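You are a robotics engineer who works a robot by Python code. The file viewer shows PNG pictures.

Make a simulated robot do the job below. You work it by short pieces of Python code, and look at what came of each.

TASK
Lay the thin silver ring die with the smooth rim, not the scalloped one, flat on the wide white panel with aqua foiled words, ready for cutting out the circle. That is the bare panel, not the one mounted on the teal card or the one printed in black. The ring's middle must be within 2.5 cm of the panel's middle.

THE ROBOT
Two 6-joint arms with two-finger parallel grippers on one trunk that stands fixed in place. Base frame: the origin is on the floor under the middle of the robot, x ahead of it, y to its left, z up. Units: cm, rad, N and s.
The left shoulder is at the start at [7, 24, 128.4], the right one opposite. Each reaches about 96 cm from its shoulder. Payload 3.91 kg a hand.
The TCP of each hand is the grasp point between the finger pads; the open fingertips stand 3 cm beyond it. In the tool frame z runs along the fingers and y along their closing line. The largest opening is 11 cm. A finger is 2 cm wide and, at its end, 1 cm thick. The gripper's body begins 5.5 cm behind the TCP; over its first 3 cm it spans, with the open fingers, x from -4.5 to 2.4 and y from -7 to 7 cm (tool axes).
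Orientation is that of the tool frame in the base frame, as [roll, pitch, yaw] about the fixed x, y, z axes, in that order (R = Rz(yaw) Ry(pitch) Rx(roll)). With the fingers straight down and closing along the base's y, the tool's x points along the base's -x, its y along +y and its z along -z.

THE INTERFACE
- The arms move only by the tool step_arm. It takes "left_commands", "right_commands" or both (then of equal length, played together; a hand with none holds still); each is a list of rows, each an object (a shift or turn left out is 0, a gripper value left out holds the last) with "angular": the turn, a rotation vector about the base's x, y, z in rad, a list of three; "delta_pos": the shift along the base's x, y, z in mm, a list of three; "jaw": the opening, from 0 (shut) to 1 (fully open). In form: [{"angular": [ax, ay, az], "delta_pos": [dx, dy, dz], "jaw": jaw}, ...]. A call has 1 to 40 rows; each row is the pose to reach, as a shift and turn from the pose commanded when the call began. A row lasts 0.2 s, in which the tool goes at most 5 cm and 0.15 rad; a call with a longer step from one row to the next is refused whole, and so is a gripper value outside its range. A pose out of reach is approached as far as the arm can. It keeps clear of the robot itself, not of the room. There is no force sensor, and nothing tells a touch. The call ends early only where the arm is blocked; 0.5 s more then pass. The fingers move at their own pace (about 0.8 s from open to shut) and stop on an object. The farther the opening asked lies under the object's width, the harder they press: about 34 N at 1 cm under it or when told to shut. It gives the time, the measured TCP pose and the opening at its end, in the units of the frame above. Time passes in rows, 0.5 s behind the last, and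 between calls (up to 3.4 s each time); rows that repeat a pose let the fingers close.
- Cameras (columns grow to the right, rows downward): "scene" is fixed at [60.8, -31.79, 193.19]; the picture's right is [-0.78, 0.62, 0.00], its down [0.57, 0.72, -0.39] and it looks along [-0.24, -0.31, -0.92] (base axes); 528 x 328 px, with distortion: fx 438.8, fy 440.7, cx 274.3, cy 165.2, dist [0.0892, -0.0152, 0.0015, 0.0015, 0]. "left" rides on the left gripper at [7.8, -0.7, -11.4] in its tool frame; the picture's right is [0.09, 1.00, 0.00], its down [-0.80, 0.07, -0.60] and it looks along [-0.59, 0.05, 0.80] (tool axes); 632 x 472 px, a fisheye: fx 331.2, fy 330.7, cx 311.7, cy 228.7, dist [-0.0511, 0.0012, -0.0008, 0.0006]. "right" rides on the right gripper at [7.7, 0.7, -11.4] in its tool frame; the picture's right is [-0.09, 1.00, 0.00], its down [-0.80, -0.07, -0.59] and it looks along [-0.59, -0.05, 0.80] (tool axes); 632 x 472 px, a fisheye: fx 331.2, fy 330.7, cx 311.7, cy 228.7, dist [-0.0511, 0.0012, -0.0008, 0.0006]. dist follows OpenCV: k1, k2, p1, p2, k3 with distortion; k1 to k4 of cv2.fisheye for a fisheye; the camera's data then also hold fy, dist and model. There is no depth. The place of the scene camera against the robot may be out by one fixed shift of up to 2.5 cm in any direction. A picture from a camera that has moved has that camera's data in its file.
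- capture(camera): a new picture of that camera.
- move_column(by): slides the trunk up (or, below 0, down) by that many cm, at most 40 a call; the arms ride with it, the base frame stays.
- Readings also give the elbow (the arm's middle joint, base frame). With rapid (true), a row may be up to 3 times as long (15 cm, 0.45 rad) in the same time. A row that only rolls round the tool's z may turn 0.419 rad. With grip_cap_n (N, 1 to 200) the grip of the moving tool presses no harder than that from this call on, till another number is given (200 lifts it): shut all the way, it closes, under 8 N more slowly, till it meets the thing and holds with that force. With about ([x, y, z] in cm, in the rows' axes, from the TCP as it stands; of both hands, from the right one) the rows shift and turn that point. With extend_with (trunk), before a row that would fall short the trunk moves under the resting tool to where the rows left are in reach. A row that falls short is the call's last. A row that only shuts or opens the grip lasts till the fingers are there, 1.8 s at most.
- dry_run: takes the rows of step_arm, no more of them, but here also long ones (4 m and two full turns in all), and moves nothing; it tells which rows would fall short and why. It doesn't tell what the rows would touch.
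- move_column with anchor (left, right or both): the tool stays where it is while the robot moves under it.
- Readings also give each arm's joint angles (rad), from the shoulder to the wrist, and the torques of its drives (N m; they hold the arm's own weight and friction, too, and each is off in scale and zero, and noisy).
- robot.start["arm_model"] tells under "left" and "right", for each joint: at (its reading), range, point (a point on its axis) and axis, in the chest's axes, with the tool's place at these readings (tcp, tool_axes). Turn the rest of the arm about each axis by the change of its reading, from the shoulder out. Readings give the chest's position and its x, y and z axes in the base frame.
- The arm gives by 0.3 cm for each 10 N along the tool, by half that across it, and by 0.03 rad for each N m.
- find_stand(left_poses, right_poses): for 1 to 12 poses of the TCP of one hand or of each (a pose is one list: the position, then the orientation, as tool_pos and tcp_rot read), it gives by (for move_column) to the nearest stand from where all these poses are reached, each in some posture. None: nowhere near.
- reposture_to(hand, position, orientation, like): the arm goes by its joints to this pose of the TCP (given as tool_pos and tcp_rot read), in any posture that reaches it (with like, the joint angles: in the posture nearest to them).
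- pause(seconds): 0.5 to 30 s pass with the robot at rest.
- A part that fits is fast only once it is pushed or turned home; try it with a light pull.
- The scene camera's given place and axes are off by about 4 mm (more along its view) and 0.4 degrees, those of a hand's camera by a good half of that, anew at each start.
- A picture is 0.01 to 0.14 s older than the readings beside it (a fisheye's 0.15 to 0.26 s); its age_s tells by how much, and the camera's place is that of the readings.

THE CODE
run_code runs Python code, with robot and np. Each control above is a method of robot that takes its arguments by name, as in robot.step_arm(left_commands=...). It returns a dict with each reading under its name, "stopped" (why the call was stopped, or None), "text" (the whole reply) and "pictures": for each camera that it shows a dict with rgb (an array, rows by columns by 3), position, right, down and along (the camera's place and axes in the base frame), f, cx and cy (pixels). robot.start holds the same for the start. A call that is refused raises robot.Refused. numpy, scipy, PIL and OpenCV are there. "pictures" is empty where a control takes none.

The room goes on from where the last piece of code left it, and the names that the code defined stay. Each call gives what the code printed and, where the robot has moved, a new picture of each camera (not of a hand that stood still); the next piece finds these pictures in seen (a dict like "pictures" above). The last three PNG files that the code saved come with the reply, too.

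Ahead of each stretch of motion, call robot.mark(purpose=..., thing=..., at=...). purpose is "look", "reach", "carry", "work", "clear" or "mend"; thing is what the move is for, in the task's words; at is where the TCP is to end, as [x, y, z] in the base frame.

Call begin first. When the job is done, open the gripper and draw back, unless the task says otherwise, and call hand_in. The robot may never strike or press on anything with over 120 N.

Request:
begin()

```text
The code runs in /workdir/runs/start0.
time_s: 0.0
left_tool_pos: [72.52, 23.85, 95.75]
left_tcp_rot: [3.139, -0.002, -3.14]
left_gripper_width: 11.0
left_joint angles: [0.824, 0.0, 0.0, 1.168, 0.0, -1.99, 0.0]
left_joint torques: [23.67, -0.65, 0.16, 10.42, 0.02, 0.0, 0.24]
left_elbow: [38.18, 23.99, 102.15]
right_tool_pos: [37.96, -43.72, 104.55]
right_tcp_rot: [-3.141, -0.003, -3.139]
right_gripper_width: 10.97
right_joint angles: [-0.138, 1.55, 0.0, 2.265, 1.466, -1.48, 0.696]
right_joint torques: [7.45, 18.25, 0.48, 0.42, 0.02, -0.07, -0.07]
right_elbow: [8.67, -65.03, 127.27]
trunk travel left (down, up): [-77.9, 16.1]
chest position: [0.31, -0.17, 128.27]
chest axes: [[1.0, 0.0002, -0.0029], [-0.0002, 1.0, 0.0014], [0.0029, -0.0014, 1.0]]
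at 0 s; pictures: scene, right, left
```

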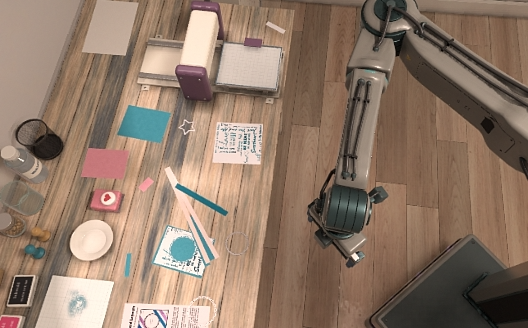

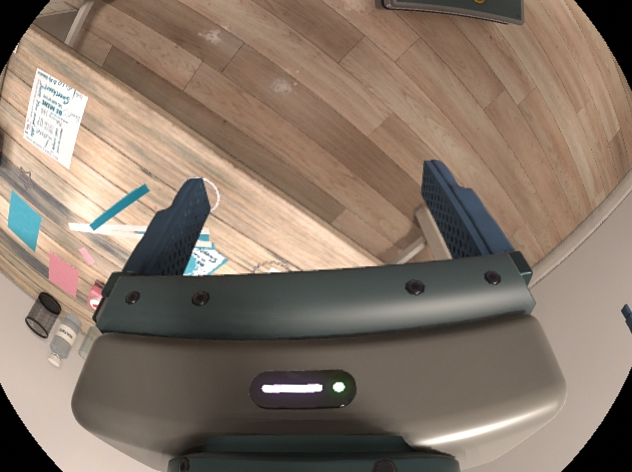

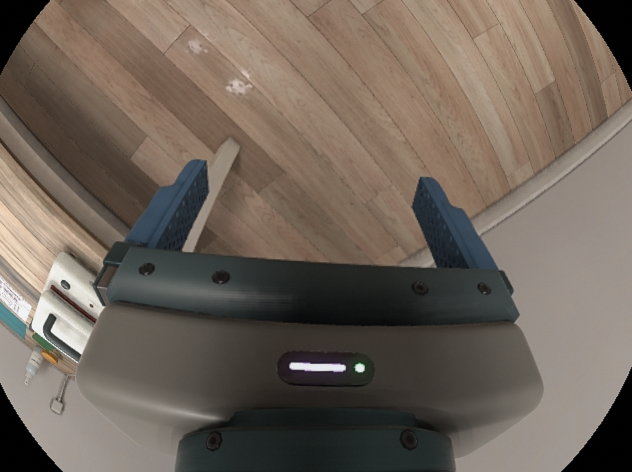

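```python
from PIL import Image
import cv2
S=robot.start
print(S.keys())
for k,v in S['pictures'].items():
    print(k,{a:b for a,b in v.items() if a!='rgb'})
sc=S['pictures']['scene']['rgb']
Image.fromarray(sc).resize((1584,984),Image.LANCZOS).save('s.png')
Image.fromarray(sc[100:328,110:300]).resize((950,1140),Image.LANCZOS).save('s2.png')
r=S['pictures']['right']['rgb']
Image.fromarray(r[30:320,0:340]).resize((1360,1160),Image.LANCZOS).save('r.png')
print(S['arm_model'])
```

```text
dict_keys(['stopped', 'text', 'time_s', 'left_tool_pos', 'left_tcp_rot', 'left_gripper_width', 'left_joint angles', 'left_joint torques', 'left_elbow', 'right_tool_pos', 'right_tcp_rot', 'right_gripper_width', 'right_joint angles', 'right_joint torques', 'right_elbow', 'trunk travel left (down, up)', 'chest position', 'chest axes', 'pictures', 'arm_model'])
scene {'position': array([ 60.8 , -31.79, 193.19]), 'right': array([-0.7849,  0.6196,  0.    ]), 'down': array([ 0.5706,  0.7228, -0.3898]), 'along': array([-0.2415, -0.306 , -0.9209]), 'f': 438.8, 'cx': 274.3, 'cy': 165.2, 'fy': 440.7, 'dist': array([ 0.0892, -0.0152,  0.0015,  0.0015,  0.    ]), 'model': 'radial', 'age_s': 0.093}
right {'position': array([ 30.14, -43.13, 116.15]), 'right': array([ 8.710e-02,  9.962e-01, -8.000e-04]), 'down': array([ 0.8032, -0.0698,  0.5916]), 'along': array([ 0.5893, -0.0522, -0.8062]), 'f': 331.2, 'cx': 311.7, 'cy': 228.7, 'fy': 330.7, 'dist': array([-0.0511,  0.0012, -0.0008,  0.0006]), 'model': 'fisheye', 'age_s': 0.226}
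left {'position': array([ 64.57,  23.43, 107.13]), 'right': array([-8.710e-02,  9.962e-01, -7.000e-04]), 'down': array([0.8011, 0.0705, 0.5944]), 'along': array([ 0.5922,  0.0513, -0.8042]), 'f': 331.2, 'cx': 311.7, 'cy': 228.7, 'fy': 330.7, 'dist': array([-0.0511,  0.0012, -0.0008,  0.0006]), 'model': 'fisheye', 'age_s': 0.248}
{'left': {'at': [0.82397, 0.0007, 0.0, 1.16815, 0.0007, -1.9902, -0.00035], 'range': [[-1.15192, 2.96706], [-0.40143, 2.56563], [0.0, 0.0], [0.03491, 2.51327], [-2.86234, 2.86234], [-2.00713, 2.00713], [-3.00197, 3.00197]], 'point': [[6.63, 16.76, 0.07], [6.63, 24.18, 0.06], [15.68, 24.17, -8.27], [38.15, 24.17, -26.24], [49.48, 24.18, -23.32], [71.79, 24.2, -13.24], [71.81, 24.19, -18.74]], 'axis': [[0.0, -1.0, 0.0014], [0.6772, 0.001, 0.7358], [0.0, 0.0, 0.0], [0.0005, -1.0, 0.0009], [-0.9114, -0.0008, -0.4116], [0.0002, -1.0, 0.0016], [-0.0047, 0.0016, 1.0]], 'slides': [False, False, False, False, False, False, False], 'tcp': [71.88, 24.17, -32.24], 'tool_axes': [[-1.0, 0.0001, -0.0047], [0.0001, 1.0, -0.0016], [0.0047, -0.0016, -1.0]]}, 'right': {'at': [-0.13736, 1.54933, 0.0, 2.26491, 1.46573, -1.48074, 0.69674], 'range': [[-1.15192, 2.96706], [-0.40143, 2.56563], [0.0, 0.0], [0.03491, 2.51327], [-2.86234, 2.86234], [-2.00713, 2.00713], [-3.00197, 3.00197]], 'point': [[6.63, -16.4, 0.11], [6.63, -23.82, 0.12], [6.6, -36.12, -0.12], [8.5, -64.82, -0.96], [18.55, -58.99, -2.2], [37.25, -43.33, -4.42], [37.26, -43.35, -9.91]], 'axis': [[0.0, -1.0, 0.0014], [-0.991, 0.0002, 0.134], [0.0, 0.0, 0.0], [0.134, -0.0201, 0.9908], [0.7635, 0.6394, -0.0903], [0.6423, -0.7664, 0.0035], [0.002, -0.0029, -1.0]], 'slides': [False, False, False, False, False, False, False], 'tcp': [37.28, -43.39, -23.41], 'tool_axes': [[-1.0, -0.0008, -0.002], [-0.0008, 1.0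, -0.0029], [0.002, -0.0029, -1.0]]}}
at 0 s; pictures: s.png, s2.png, r.png
```

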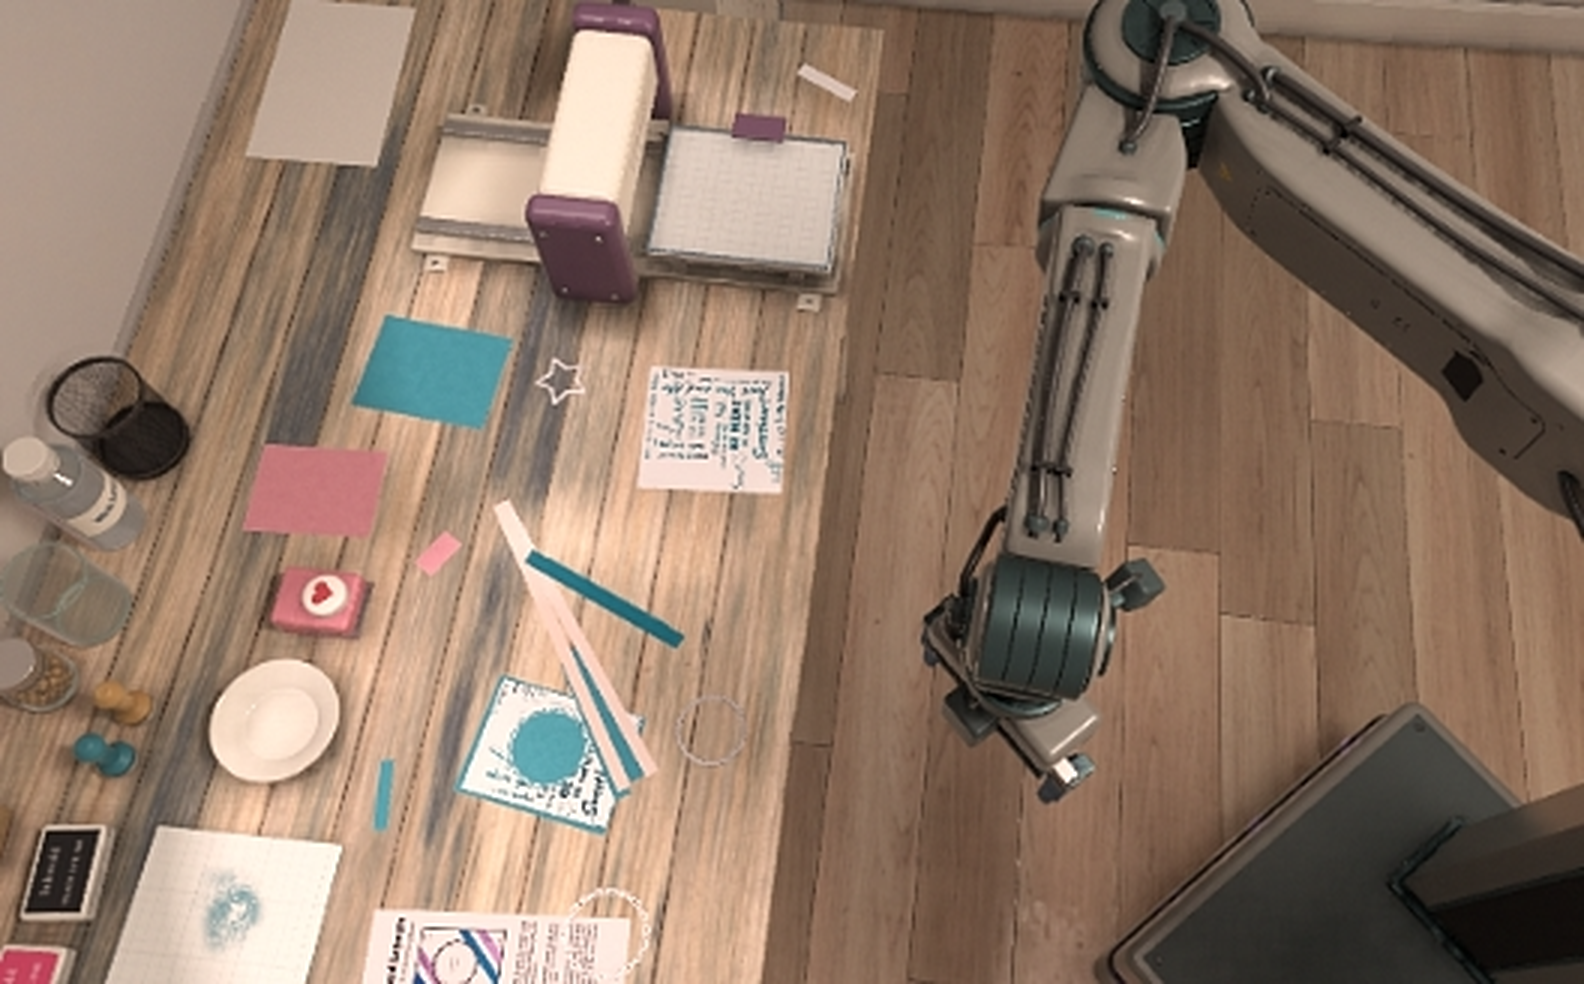

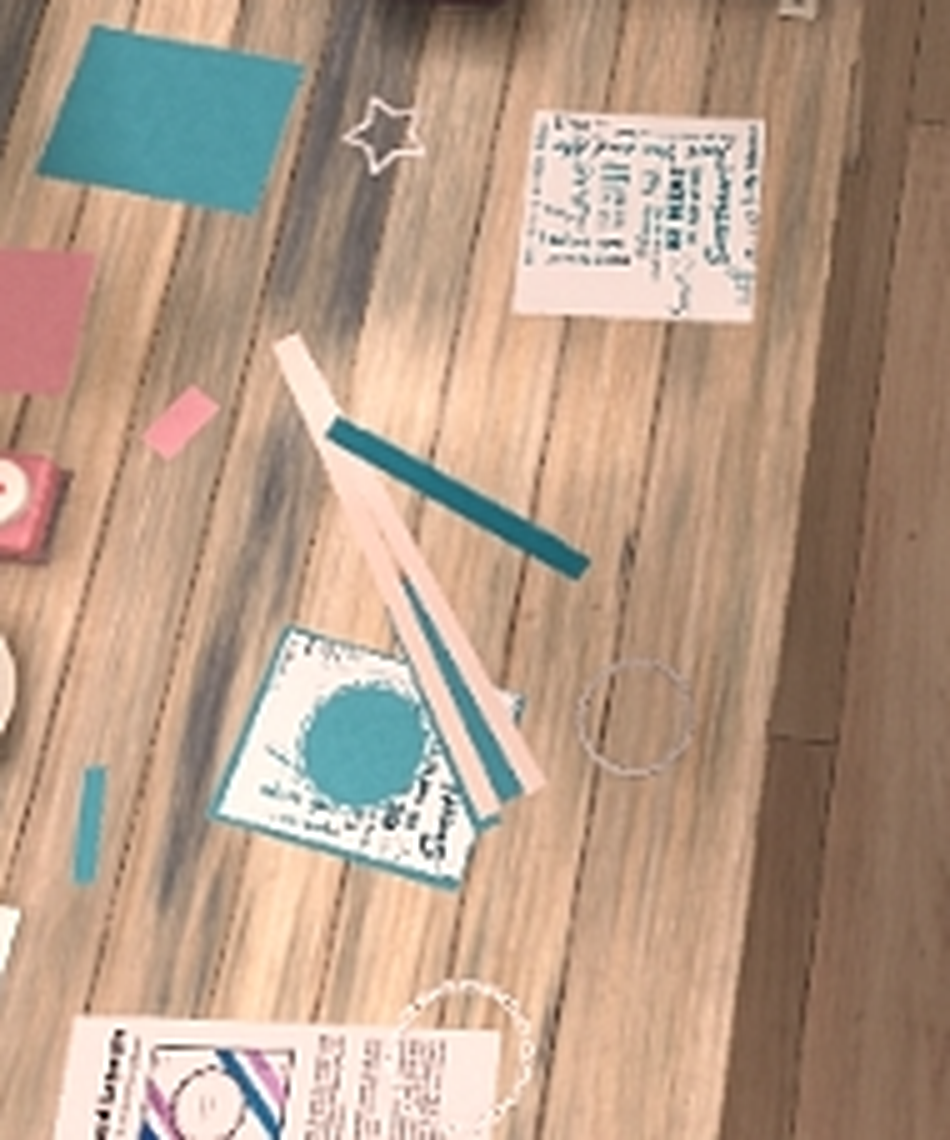

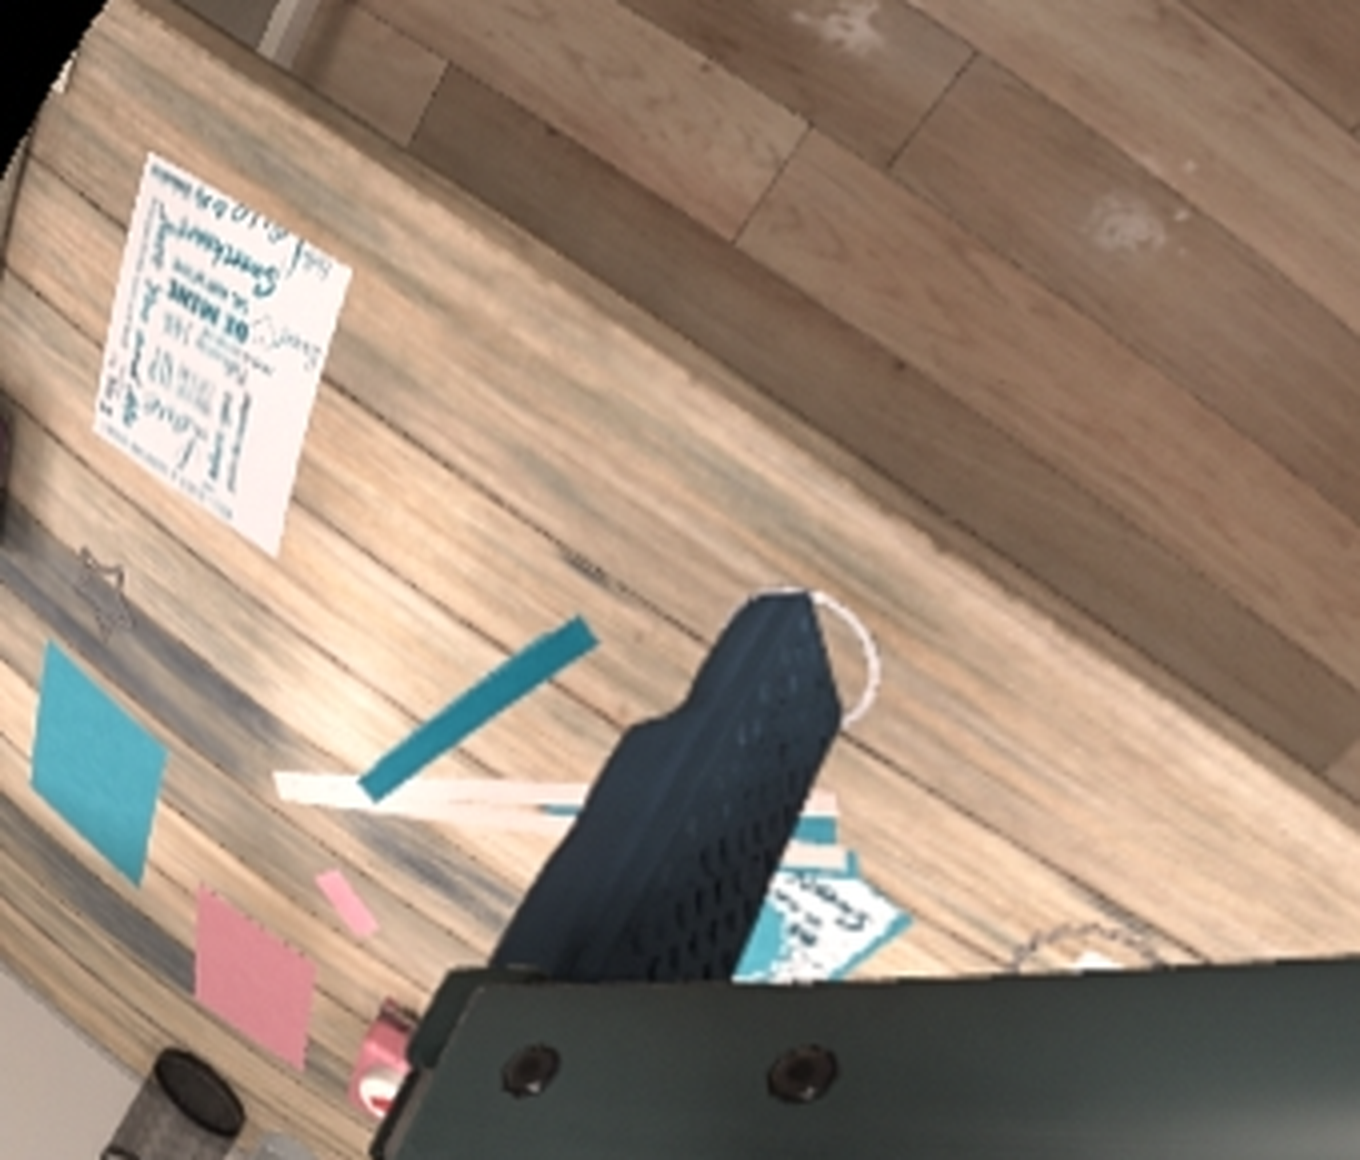

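```python
def ray(p,u,v):
    K=np.array([[p['f'],0,p['cx']],[0,p.get('fy',p['f']),p['cy']],[0,0,1.]])
    pt=np.array([[[u,v]]],float)
    if p['model']=='fisheye':
        n=cv2.fisheye.undistortPoints(pt,K,np.array(p['dist'],float).reshape(4,1))[0,0]
    else:
        n=cv2.undistortPoints(pt,K,np.array(p['dist'],float))[0,0]
    d=n[0]*np.array(p['right'])+n[1]*np.array(p['down'])+np.array(p['along'])
    return np.array(p['position'],float),d/np.linalg.norm(d)
def proj(p,X):
    X=np.atleast_2d(np.array(X,float))-p['position']
    c=np.stack([X@p['right'],X@p['down'],X@p['along']],1)
    K=np.array([[p['f'],0,p['cx']],[0,p.get('fy',p['f']),p['cy']],[0,0,1.]])
    if p['model']=='fisheye':
        return cv2.fisheye.projectPoints(c.reshape(-1,1,3),np.zeros(3),np.zeros(3),K,np.array(p['dist'],float))[0].reshape(-1,2)
    return cv2.projectPoints(c,np.zeros(3),np.zeros(3),K,np.array(p['dist'],float))[0].reshape(-1,2)
def onz(p,u,v,z):
    o,d=ray(p,u,v); return o+d*(z-o[2])/d[2]
def tri(obs):
    A=np.zeros((3,3));b=np.zeros(3);R=[]
    for p,u,v in obs:
        o,d=ray(p,u,v);M=np.eye(3)-np.outer(d,d);A+=M;b+=M@o;R.append((o,M))
    X=np.linalg.solve(A,b)
    return X,[np.linalg.norm(M@(X-o)) for o,M in R]
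P0=S['pictures'];ps,pr=P0['scene'],P0['right']
s2=lambda x,y:(110+(x+.5)/5-.5,100+(y+.5)/5-.5)
r2=lambda x,y:((x+.5)/4-.5,30+(y+.5)/4-.5)
pairs={'pan_a':((766,120),(150,152)),'pan_b':((752,323),(353,268)),'pan_c':((513,313),(277,558)),'pan_d':((536,111),(94,431)),
'strip1':((592,561),(581,616)),'strip2':((579,582),(599,641)),'teal':((305,67),(50,641)),'teal2':((252,215),(167,750)),'card':((457,891),(913,917))}
for k,(a,b) in pairs.items():
    X,e=tri([(ps,*s2(*a)),(pr,*r2(*b))]);print(k,X.round(2),np.round(e,2))
```

```text
pan_a [ 25.16 -82.13  79.47] [0.29 0.29]
pan_b [ 33.27 -72.88  79.12] [0.69 0.69]
pan_c [ 43.35 -82.29  78.12] [0.76 0.76]
pan_d [ 35.01 -91.65  78.41] [0.48 0.48]
strip1 [ 48.42 -68.08  77.69] [0.98 0.98]
strip2 [ 49.63 -67.69  77.53] [1.06 1.06]
teal [  43.96 -102.93   77.85] [0.54 0.54]
teal2 [ 51.58 -97.1   77.33] [0.74 0.74]
card [ 64.34 -58.83  76.26] [1.17 1.17]
at 0 s; pictures: none, as the robot has not moved
```

```python
from scipy.spatial.transform import Rotation as Rot
def pose(r,h='right'):
    return np.array(r[h+'_tool_pos']),Rot.from_euler('xyz',r[h+'_tcp_rot']).as_matrix()
t,R=pose(S)
pts=[t+R@np.array([x,y,3]) for y in(5.5,-5.5,6.5,-6.5) for x in (-1,1)]+[pr['position']]
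uv=proj(ps,pts);print(uv)
k=9
im=cv2.resize(sc[175:280,295:400],None,fx=k,fy=k,interpolation=cv2.INTER_CUBIC)
Image.fromarray(im).save('g0.png')
for u,v in uv: cv2.circle(im,(int((u-295+.5)*k),int((v-175+.5)*k)),4,(255,0,0),-1)
Image.fromarray(im).save('g.png')
im=cv2.resize(r[130:330,90:560],None,fx=3,fy=3,interpolation=cv2.INTER_CUBIC)
for u,v in proj(pr,pts[:8]): cv2.circle(im,(int((u-90+.5)*3),int((v-130+.5)*3)),3,(255,0,0),-1)
Image.fromarray(im).save('g2.png')
```

```text
[[337.84303138 255.27334332]
 [345.0213103  249.27893973]
 [303.65145884 214.7860297 ]
 [310.71820546 209.2300736 ]
 [341.10062562 259.13239831]
 [348.28958339 253.09467711]
 [300.68069058 211.26979238]
 [307.7378674  205.75056017]
 [366.15360974 188.71521134]]
at 0 s; pictures: g0.png, g.png, g2.png
```

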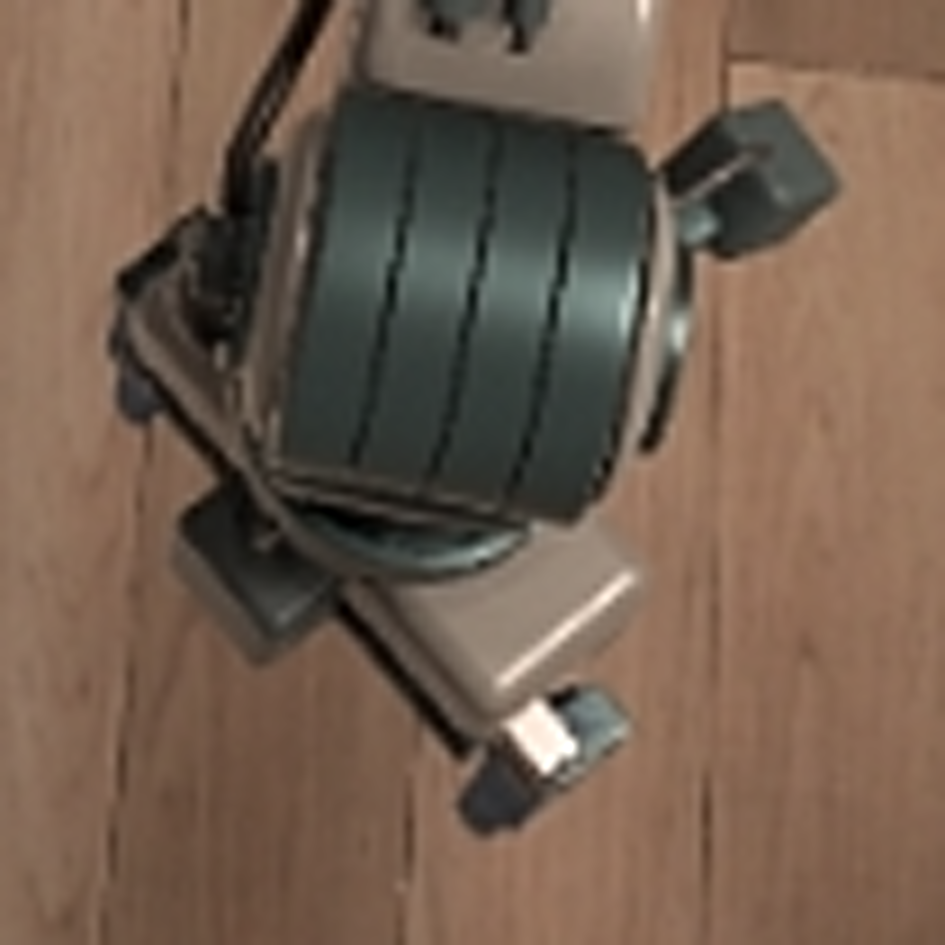

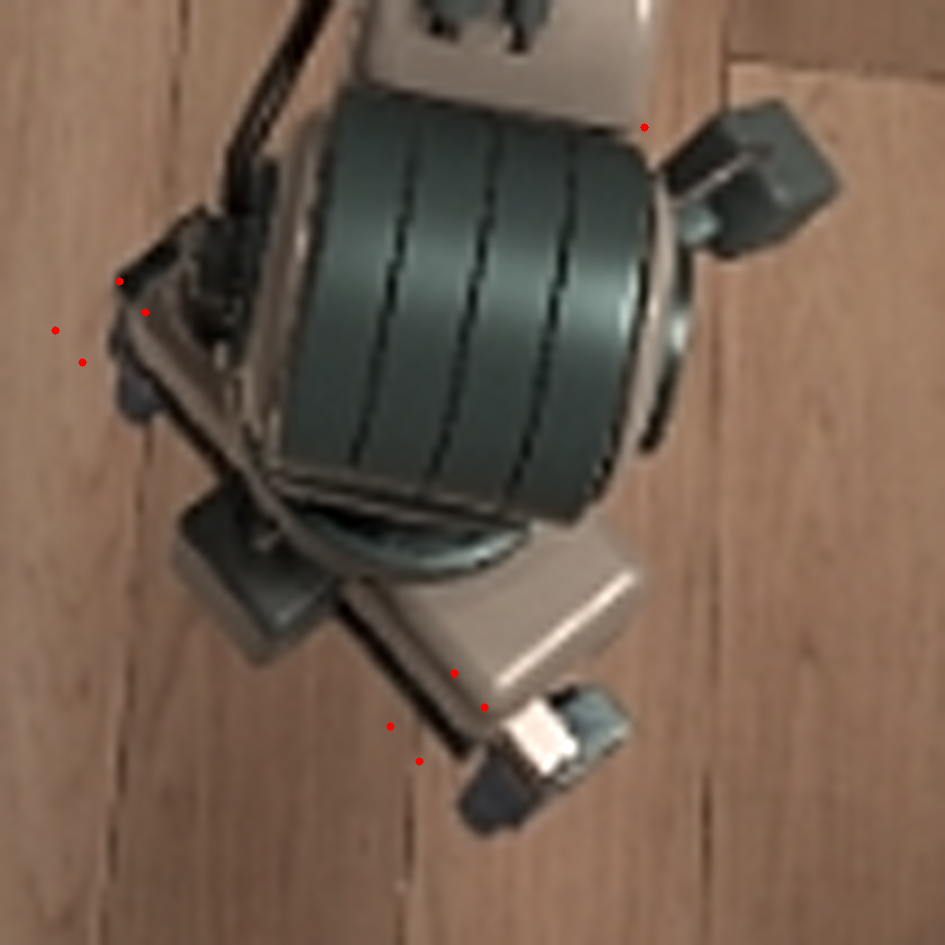

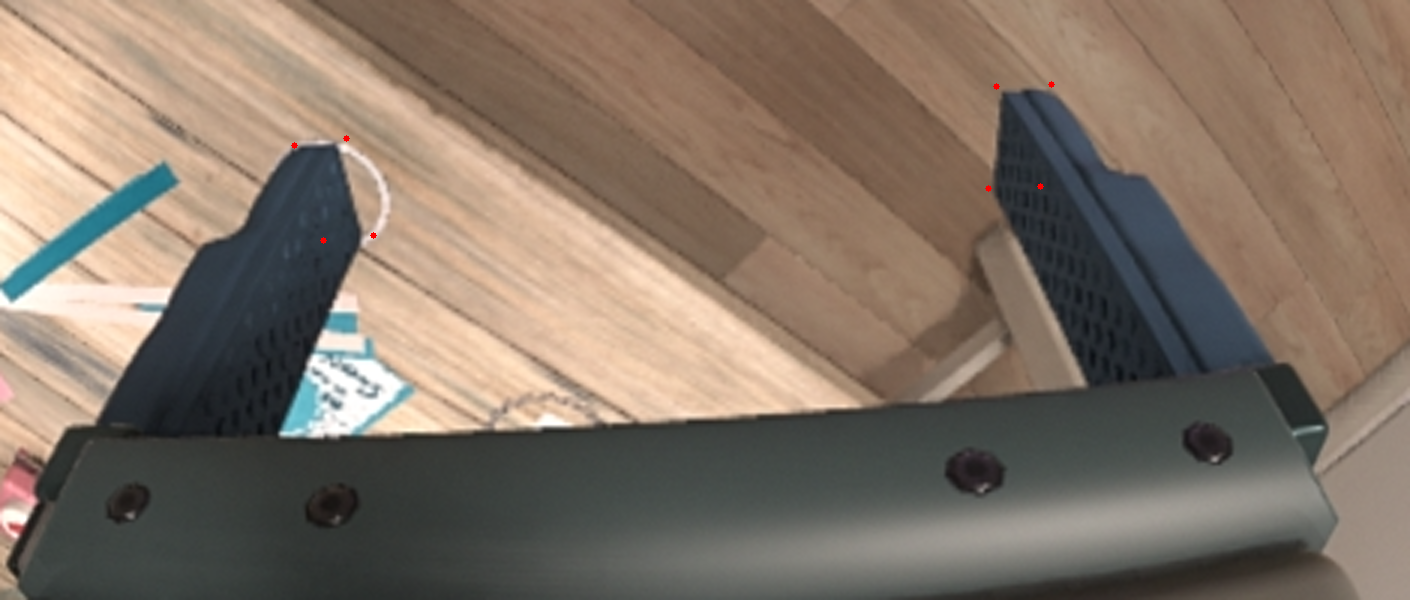

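```python
from scipy.optimize import least_squares
g=lambda x,y:(295+(x+.5)/9-.5,175+(y+.5)/9-.5)
tips=[(t+R@np.array([-1,6.4,3]),g(482,835)),(t+R@np.array([-1,-5.6,3]),g(143,422))]
def adj(p,dp,dr):
    q=dict(p);M=Rot.from_rotvec(dr).as_matrix();q['position']=p['position']+dp
    for k in('right','down','along'):q[k]=M@p[k]
    return q
def res(x):
    a=adj(ps,x[:3],x[3:6]);b=adj(pr,x[6:9],x[9:12]);z=x[12];o=[]
    for k,(A,B) in pairs.items():
        X=onz(b,*r2(*B),z);o+=list((proj(a,X)[0]-s2(*A))/0.7)
    for X,uv in tips:o+=list((proj(a,X)[0]-uv)/1.2)
    o+=list(x[:3]/1.5)+list(x[3:6]/0.006)+list(x[6:9]/0.2)+list(x[9:12]/0.004)
    return o
f=least_squares(res,np.r_[np.zeros(12),77]);print(f.x.round(3),np.round(f.fun,1))
print(np.sqrt(np.diag(np.linalg.inv(f.jac.T@f.jac))).round(3))
psA=adj(ps,f.x[:3],f.x[3:6]);zt=f.x[12]
for n,uv in dict(ringc=(636,718),rl=(578,718),rr=(695,718),rt=(636,660),rb=(636,777),scal=(463,1055)).items():print(n,onz(psA,*s2(*uv),zt).round(2))
pc=np.array([onz(psA,*s2(*pairs['pan_'+k][0]),zt) for k in 'abcd']);print(pc.round(2),pc.mean(0),[np.linalg.norm(pc[i]-pc[i-1]) for i in range(4)])
print('edge',onz(psA,*s2(860,20),zt),onz(psA,*s2(725,1100),zt))
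```

```text
[ 1.1900e-01 -1.7740e+00  1.1500e-01 -4.0000e-03 -0.0000e+00  1.0000e-03
  1.3000e-02  8.1000e-02 -1.5000e-02  1.0000e-03 -0.0000e+00  0.0000e+00
  7.5748e+01] [-0.1  0.3  0.6 -0.2 -0.2 -0.3 -0.1  0.1 -0.4  0.3 -0.4 -0.4 -0.6  0.1
  0.8 -0.1  0.3 -0.1  0.2 -0.2 -0.1  0.5  0.1 -1.2  0.1 -0.7 -0.   0.1
  0.1  0.4 -0.1  0.3 -0.1  0.1]
[0.558 0.523 1.188 0.005 0.005 0.004 0.183 0.162 0.197 0.003 0.003 0.003
 0.683]
ringc [ 52.14 -61.6   75.75]
rl [ 54.59 -63.55  75.75]
rr [ 49.64 -59.62  75.75]
rt [ 50.27 -64.16  75.75]
rb [ 54.   -59.06  75.75]
scal [ 69.02 -53.3   75.75]
[[ 24.36 -86.13  75.75]
 [ 33.16 -76.06  75.75]
 [ 43.72 -85.21  75.75]
 [ 34.95 -95.27  75.75]] [ 34.04657933 -85.66637187  75.74842902] [np.float64(13.99212464242763), np.float64(13.371326161710872), np.float64(13.976765384439618), np.float64(13.342230636762412)]
edge [ 15.53621625 -88.03706944  75.74842902] [ 59.92904501 -43.37038156  75.74842902]
at 0 s; pictures: none, as the robot has not moved
```

```python
def Rdown(yaw): return Rot.from_euler('z',yaw).as_matrix()@np.diag([-1,1,-1.])
def eul(R): return list(Rot.from_matrix(R).as_euler('xyz'))
def row(d,a=(0,0,0),j=None):
    o={'delta_pos':[float(x*10) for x in d],'angular':[float(x) for x in a]}
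    if j is not None:o['jaw']=float(j)
    return o
a45=[0,0,-np.pi/4]
rows=[row(np.array(p)-t,a45) for p in([52.1,-61.6,90],[52.1,-61.6,78.7],[52.1,-61.6,85],[34,-85.7,85],[34,-85.7,78.7],[34,-85.7,92])]
print(robot.dry_run(right_commands=rows)['text'])
print(robot.find_stand(right_poses=[list(p)+eul(Rdown(-np.pi/4)) for p in([52.1,-61.6,90],[52.1,-61.6,78.7],[34,-85.7,78.7],[34,-85.7,90])])['text'])
AM=S['arm_model']['right']
def fk(q,r=S):
    T=np.eye(4)
    for i in range(7):
        ax=np.array(AM['axis'][i])
        if np.linalg.norm(ax)<.5: continue
        M=np.eye(4);M[:3,:3]=Rot.from_rotvec(ax/np.linalg.norm(ax)*(q[i]-AM['at'][i])).as_matrix();p=np.array(AM['point'][i]);M[:3,3]=p-M[:3,:3]@p;T=T@M
    C=np.array(r['chest axes']).T
    return np.array(r['chest position'])+C@(T[:3,:3]@AM['tcp']+T[:3,3]),C@T[:3,:3]@np.array(AM['tool_axes']).T
def ik(p,Rr,q0,dz=0):
    def e(q):
        a,b=fk(q);return np.r_[a+[0,0,dz]-p,30*Rot.from_matrix(b@Rr.T).as_rotvec(),q[2]]
    s=least_squares(e,q0);return s.x,s.cost
q=np.array(AM['at'])
for p in([45,-52,97],[52.1,-61.6,90],[52.1,-61.6,78.7],[43,-74,83],[34,-85.7,78.7],[34,-85.7,90]):
    q,c=ik(np.array(p),Rdown(-np.pi/4),q);print(p,q.round(2),round(c,4))
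```

```text
every row is in reach
by: None
[45, -52, 97] [ 0.08  1.07 -0.    1.88  1.11 -1.8   1.06] 0.0
[52.1, -61.6, 90] [ 0.31  0.86  0.    1.39  0.83 -1.76  0.64] 0.0
[52.1, -61.6, 78.7] [ 0.29  0.73  0.    1.18  0.69 -1.56  0.53] 0.0
[43, -74, 83] [ 0.08  1.04 -0.    1.14  1.06 -1.43  0.41] 0.0
[34, -85.7, 78.7] [ 0.13  1.07  0.    0.67  1.14 -1.27 -0.01] 0.0
[34, -85.7, 90] [-0.21  1.36  0.    0.97  1.52 -1.28  0.17] 0.0
at 0 s; pictures: scene
```

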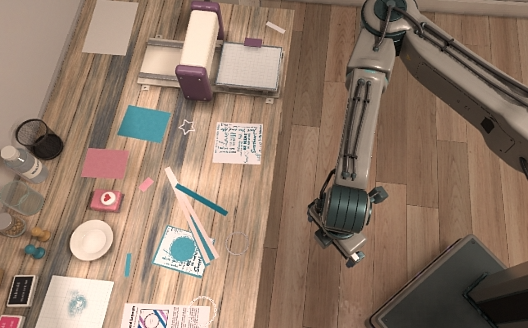

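```python
cmd={'p':t.copy(),'R':Rdown(0),'j':1.0}
log=[]
def sm(s): return s*s*(3-2*s)
def go(p,Rn=None,j=None,n=None,via=None,hold=0,**kw):
    p=np.array(p,float);Rn=cmd['R'] if Rn is None else Rn
    rv=Rot.from_matrix(Rn@cmd['R'].T).as_rotvec();d=p-cmd['p']
    if n is None:n=int(max(np.ceil(np.linalg.norm(d)*1.5/4),np.ceil(np.linalg.norm(rv)*1.5/.13),2))
    rows=[]
    for i in range(1,n+1):
        s=sm(i/n)
        if via is None: dd=d*s
        else:
            c=[cmd['p']]+[np.array(v,float) for v in via]+[p]
            while len(c)>1:c=[a*(1-s)+b*s for a,b in zip(c[:-1],c[1:])]
            dd=c[0]-cmd['p']
        rows.append(row(dd,rv*s,None if j is None else cmd['j']+(j-cmd['j'])*s))
    rows+=[rows[-1]]*hold
    o=robot.step_arm(right_commands=rows,**kw)
    cmd['p']=p;cmd['R']=Rn
    if j is not None:cmd['j']=j
    log.append(o)
    print('stopped',o['stopped'],'cmd',p.round(2));print({k:v for k,v in o.items() if k.startswith('right') or k.startswith('chest') or k=='time_s'})
    return o
robot.mark(purpose='reach',thing='thin silver ring die with the smooth rim',at=[52.1,-61.6,78.8])
o=go([52.1,-61.6,87],Rdown(-np.pi/4),0.8,via=[[50,-59,100]])
print(o['pictures'].keys())
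c1=robot.capture(camera='right');p1=c1['pictures']['right'];print(c1['text'])
Image.fromarray(p1['rgb']).resize((1580,1180),Image.LANCZOS).save('r.png')
```

```text
stopped None cmd [ 52.1 -61.6  87. ]
{'time_s': 4.2, 'right_tool_pos': [51.81, -61.54, 87.22], 'right_tcp_rot': [3.141, -0.005, 2.356], 'right_gripper_width': 8.81, 'right_joint angles': [0.274, 0.85, 0.0, 1.375, 0.82, -1.716, 0.637], 'right_joint torques': [12.25, 18.85, 0.27, 3.43, 0.16, -0.13, -0.04], 'right_elbow': [16.33, -54.86, 102.6], "right joints allow a turn about the tool's z of": [2.269, -3.491], 'chest position': [0.37, -0.09, 128.14], 'chest axes': [[1.0, 0.0, -0.0032], [0.0, 1.0, 0.0014], [0.0032, -0.0014, 1.0]]}
dict_keys([])
taken
at 4 s; pictures: scene, right, r.png
```

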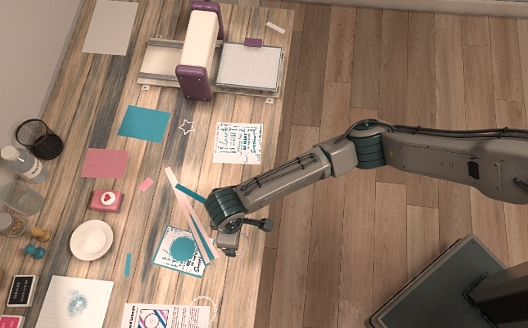

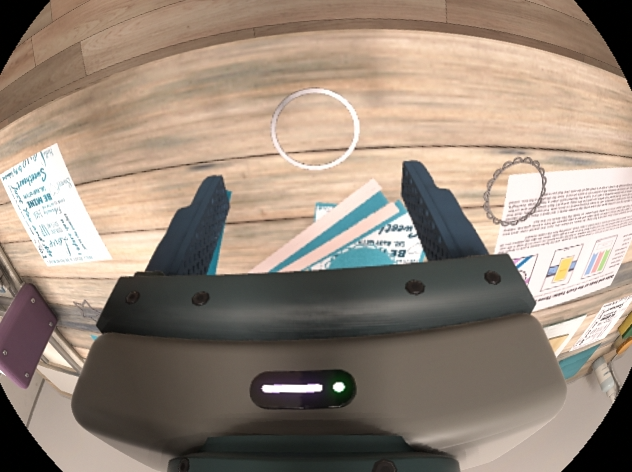

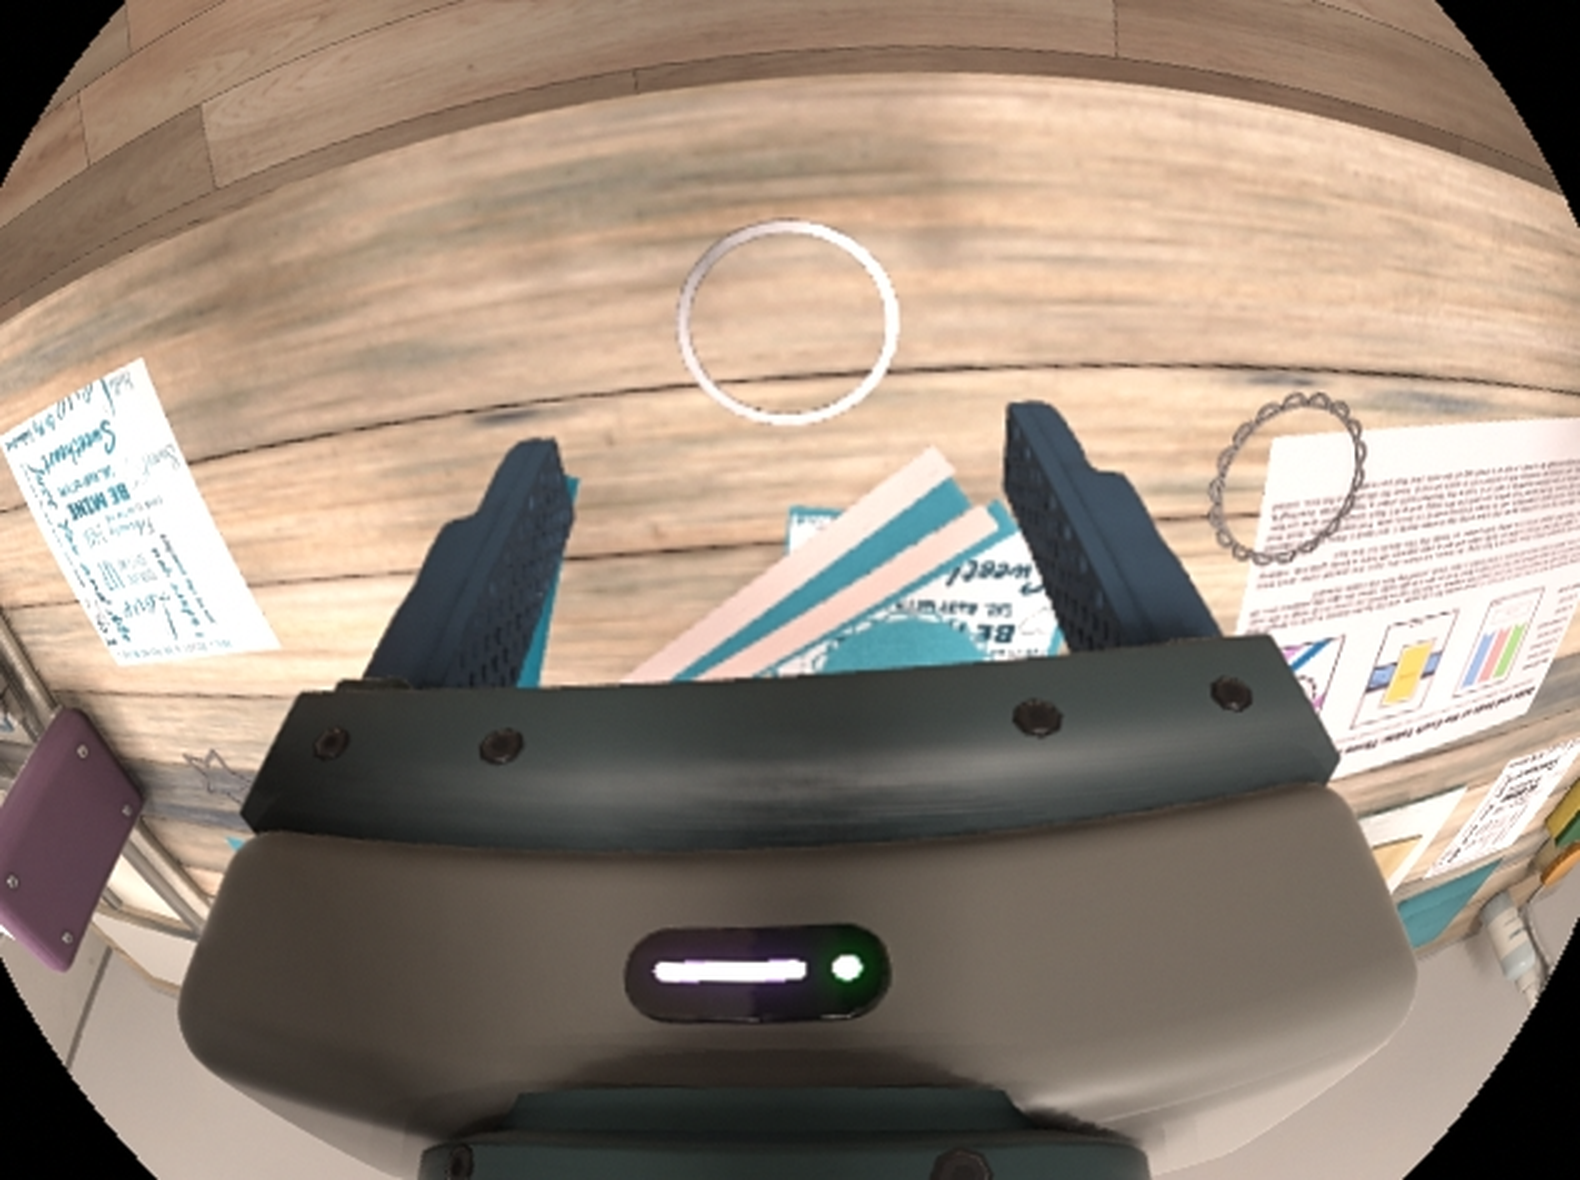

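```python
r3=lambda x,y:((x+.5)/2.5-.5,(y+.5)/2.5-.5)
m={'pan_b':((353,268),(143,358)),'pan_c':((277,558),(283,650)),'pan_d':((94,431),(119,665)),'pinkend':((836,793),(935,447))}
for k,(a,b) in m.items():
    X,e=tri([(pr,*r2(*a)),(p1,*r3(*b))]);print(k,X.round(2),np.round(e,2))
def ortho(p,c,z,half,res=0.05,yaw=0):
    n=int(2*half/res);g=(np.arange(n)-(n-1)/2)*res
    a,b=np.meshgrid(g,-g);ca,sa=np.cos(yaw),np.sin(yaw)
    X=np.stack([c[0]+ca*a-sa*b,c[1]+sa*a+ca*b,np.full_like(a,z)],-1).reshape(-1,3)
    uv=proj(p,X).reshape(n,n,2).astype(np.float32)
    return cv2.remap(p['rgb'],uv[...,0],uv[...,1],cv2.INTER_CUBIC)
def ncc(a,b):
    a=a.astype(float);b=b.astype(float)
    a=a-a.mean((0,1));b=b-b.mean((0,1));return (a*b).sum()/np.sqrt((a*a).sum()*(b*b).sum())
for c,h in(((35,-84),6),((45,-67),3)):
    print([(round(z,1),round(ncc(ortho(pr,c,z,h,.1),ortho(p1,c,z,h,.1)),3)) for z in np.arange(74.4,77.6,.2)])
Image.fromarray(np.hstack([ortho(p,(45,-72),75.75,22,.07) for p in(pr,p1,psA|{'rgb':sc})])).save('o.png')
Image.fromarray(p1['rgb'][75:185,255:375]).resize((1200,1100),Image.BICUBIC).save('r.png')
```

```text
pan_b [ 32.98 -76.11  75.88] [0.01 0.01]
pan_c [ 43.66 -85.38  75.95] [0.07 0.07]
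pan_d [ 34.9  -94.97  76.18] [0.02 0.02]
pinkend [ 57.91 -61.59  76.16] [0.11 0.11]
[(np.float64(74.4), np.float64(0.399)), (np.float64(74.6), np.float64(0.404)), (np.float64(74.8), np.float64(0.407)), (np.float64(75.0), np.float64(0.42)), (np.float64(75.2), np.float64(0.457)), (np.float64(75.4), np.float64(0.521)), (np.float64(75.6), np.float64(0.623)), (np.float64(75.8), np.float64(0.779)), (np.float64(76.0), np.float64(0.921)), (np.float64(76.2), np.float64(0.884)), (np.float64(76.4), np.float64(0.687)), (np.float64(76.6), np.float64(0.494)), (np.float64(76.8), np.float64(0.345)), (np.float64(77.0), np.float64(0.233)), (np.float64(77.2), np.float64(0.162)), (np.float64(77.4), np.float64(0.13))]
[(np.float64(74.4), np.float64(0.009)), (np.float64(74.6), np.float64(0.053)), (np.float64(74.8), np.float64(0.113)), (np.float64(75.0), np.float64(0.188)), (np.float64(75.2), np.float64(0.285)), (np.float64(75.4), np.float64(0.399)), (np.float64(75.6), np.float64(0.521)), (np.float64(75.8), np.float64(0.623)), (np.float64(76.0), np.float64(0.678)), (np.float64(76.2), np.float64(0.666)), (np.float64(76.4), np.float64(0.586)), (np.float64(76.6), np.float64(0.459)), (np.float64(76.8), np.float64(0.32)), (np.float64(77.0), np.float64(0.192)), (np.float64(77.2), np.float64(0.075)), (np.float64(77.4), np.float64(-0.031))]
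at 4 s; pictures: o.png, r.png
```

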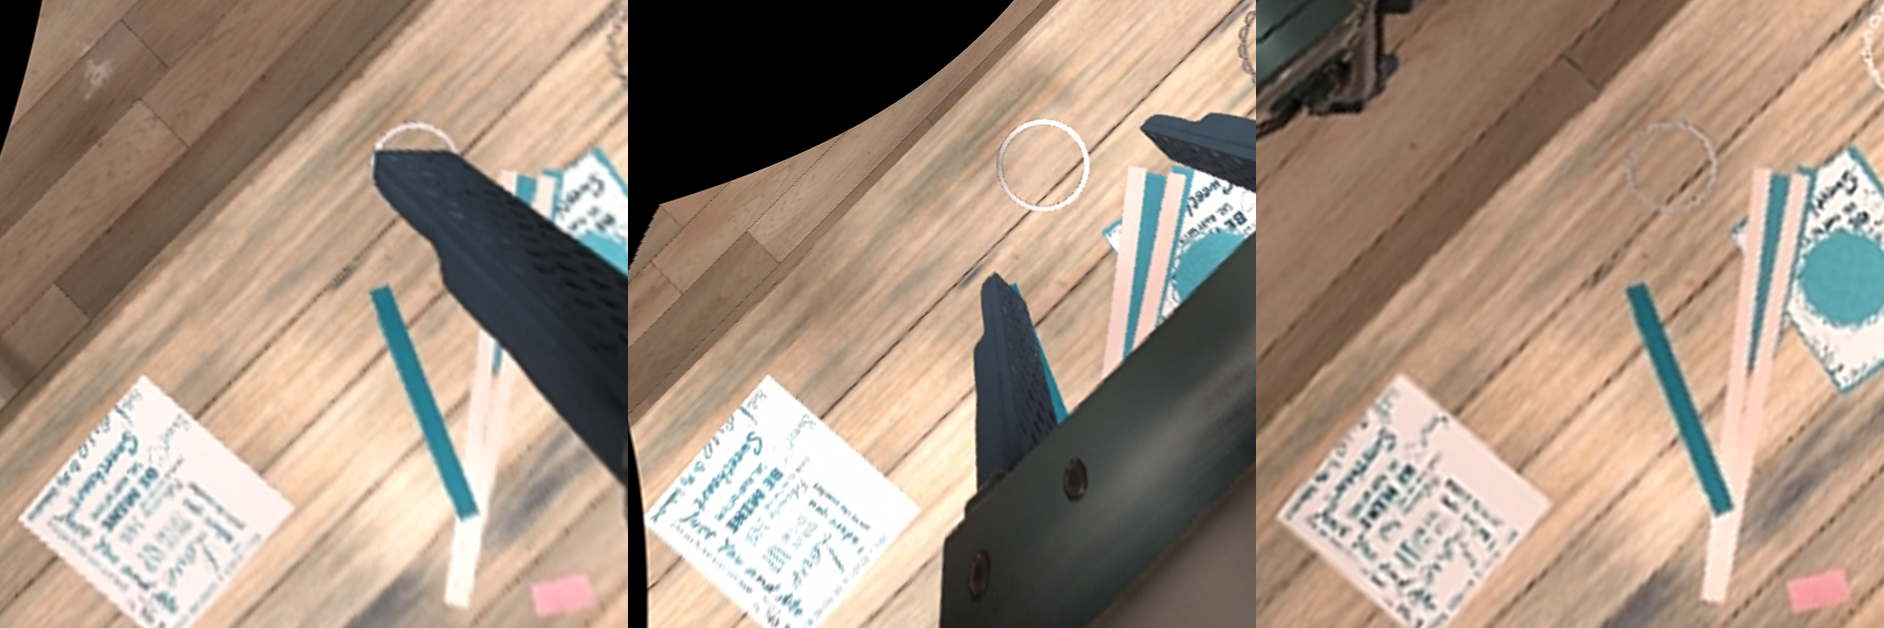

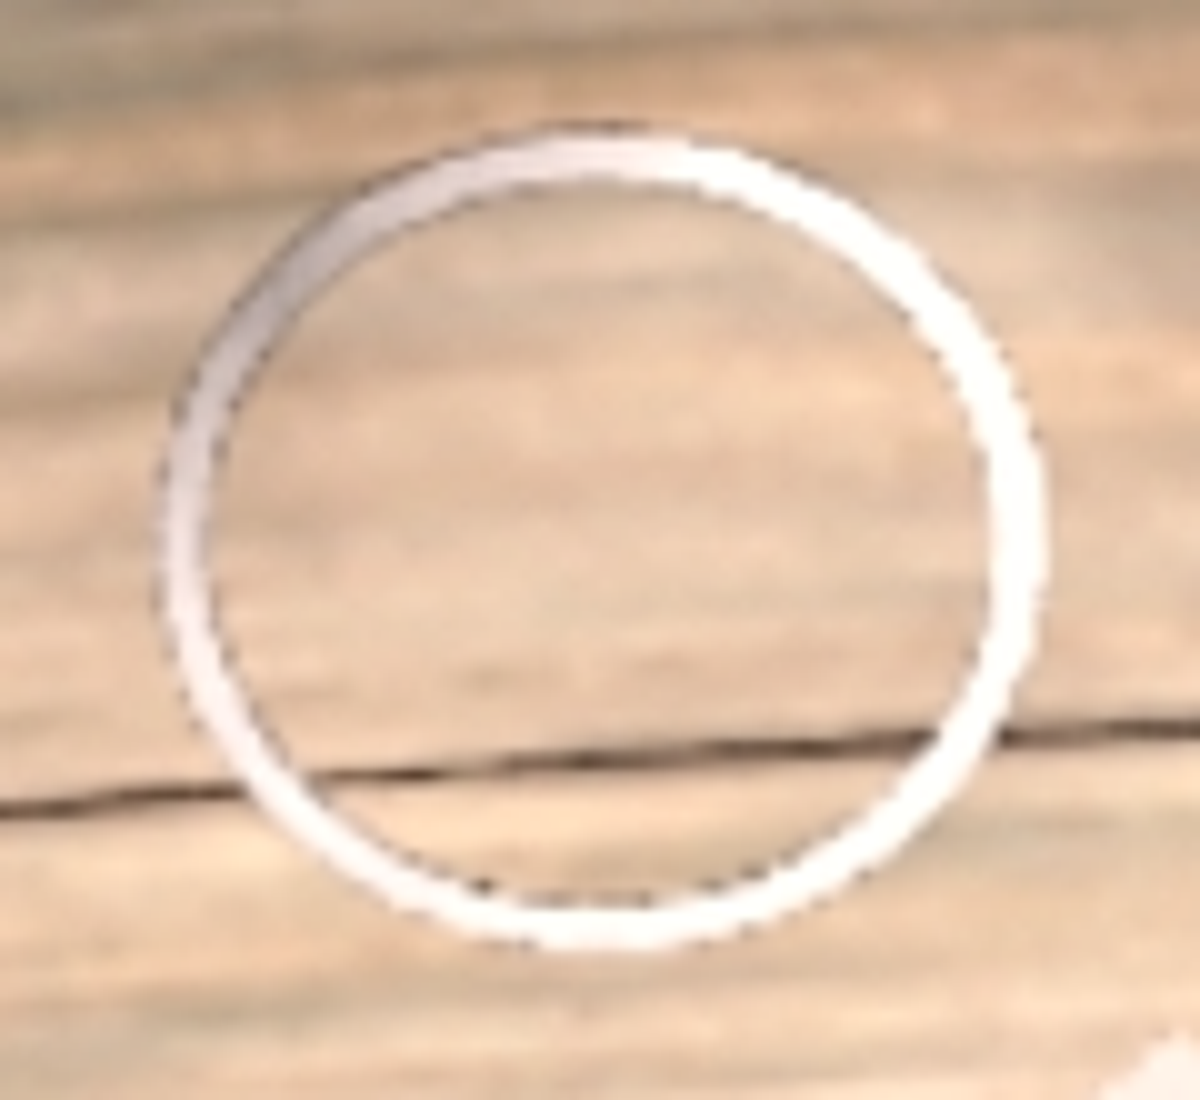

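```python
def ringfit(p,c0,z,r0=3.2,angs=None,dbg=None):
    # bright band of the ring along radial profiles
    out=[]
    for a in (np.linspace(0,2*np.pi,72,endpoint=False) if angs is None else angs):
        rr=np.arange(r0-.8,r0+.6,.02);X=np.stack([c0[0]+rr*np.cos(a),c0[1]+rr*np.sin(a),np.full_like(rr,z)],1)
        uv=proj(p,X).astype(np.float32).reshape(1,-1,2)
        v=cv2.remap(p['rgb'].astype(np.float32),uv[...,0],uv[...,1],cv2.INTER_LINEAR)[0]
        s=v[:,2]/(v[:,0]+1);th=(s.max()+np.median(s))/2;w=np.where(s>th)[0]
        if s.max()-np.median(s)>.08: out.append((a,rr[w[0]],rr[w[-1]]))
    out=np.array(out);res=[]
    for k in(1,2):
        Q=np.stack([c0[0]+out[:,k]*np.cos(out[:,0]),c0[1]+out[:,k]*np.sin(out[:,0])],1)
        f=least_squares(lambda x:np.linalg.norm(Q-x[:2],axis=1)-x[2],[c0[0],c0[1],r0],loss='soft_l1',f_scale=.03);res.append(f.x)
    return np.array(res),len(out)
rf,n=ringfit(p1,(52.05,-61.6),76.1);print(rf.round(3),n)
rc=rf[:,:2].mean(0)
t1,R1=pose(c1);print(t1,c1['right_tcp_rot'])
off=t1-cmd['p'];print(off)
tipoff=R1@np.array([0,0,3.]);print(tipoff)
tg=np.r_[rc-tipoff[:2],80.2]-off
o=go(tg,j=0.74,n=5)
c2=robot.capture(camera='right');p2=c2['pictures']['right']
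Image.fromarray(p2['rgb'][100:300,170:470]).resize((1500,1000),Image.BICUBIC).save('r.png')
```

```text
[[ 52.007 -61.516   2.84 ]
 [ 52.022 -61.508   3.159]] 72
Traceback (most recent call last):
  File "code8", line 18, in <module>
    t1,R1=pose(c1);print(t1,c1['right_tcp_rot'])
          ~~~~^^^^
  File "code3", line 4, in pose
    return np.array(r[h+'_tool_pos']),Rot.from_euler('xyz',r[h+'_tcp_rot']).as_matrix()
                    ~^^^^^^^^^^^^^^^
KeyError: 'right_tool_pos'
at 4 s; pictures: none, as the robot has not moved
```

```python
t1,R1=pose(log[-1])
off=t1-cmd['p'];print(off)
tipoff=R1@np.array([0,0,3.]);print(tipoff)
tg=np.r_[rc-tipoff[:2],80.2]-off
o=go(tg,j=0.74,n=5)
c2=robot.capture(camera='right');p2=c2['pictures']['right']
Image.fromarray(p2['rgb'][100:300,170:470]).resize((1500,1000),Image.BICUBIC).save('r.png')
```

```text
[-0.29  0.06  0.22]
[-0.00934704  0.01186558 -2.99996197]
stopped None cmd [ 52.31 -61.58  79.98]
{'time_s': 5.6, 'right_tool_pos': [51.86, -61.5, 80.17], 'right_tcp_rot': [3.139, -0.003, 2.359], 'right_gripper_width': 8.19, 'right_joint angles': [0.265, 0.761, 0.0, 1.248, 0.73, -1.595, 0.562], 'right_joint torques': [12.73, 16.78, 0.38, 3.99, -0.06, 0.05, -0.04], 'right_elbow': [17.14, -52.34, 100.17], "right joints allow a turn about the tool's z of": [2.443, -3.491], 'chest position': [0.39, -0.08, 128.14], 'chest axes': [[1.0, 0.0, -0.0034], [0.0, 1.0, 0.0014], [0.0034, -0.0014, 1.0]]}
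at 6 s; pictures: scene, right, r.png
```

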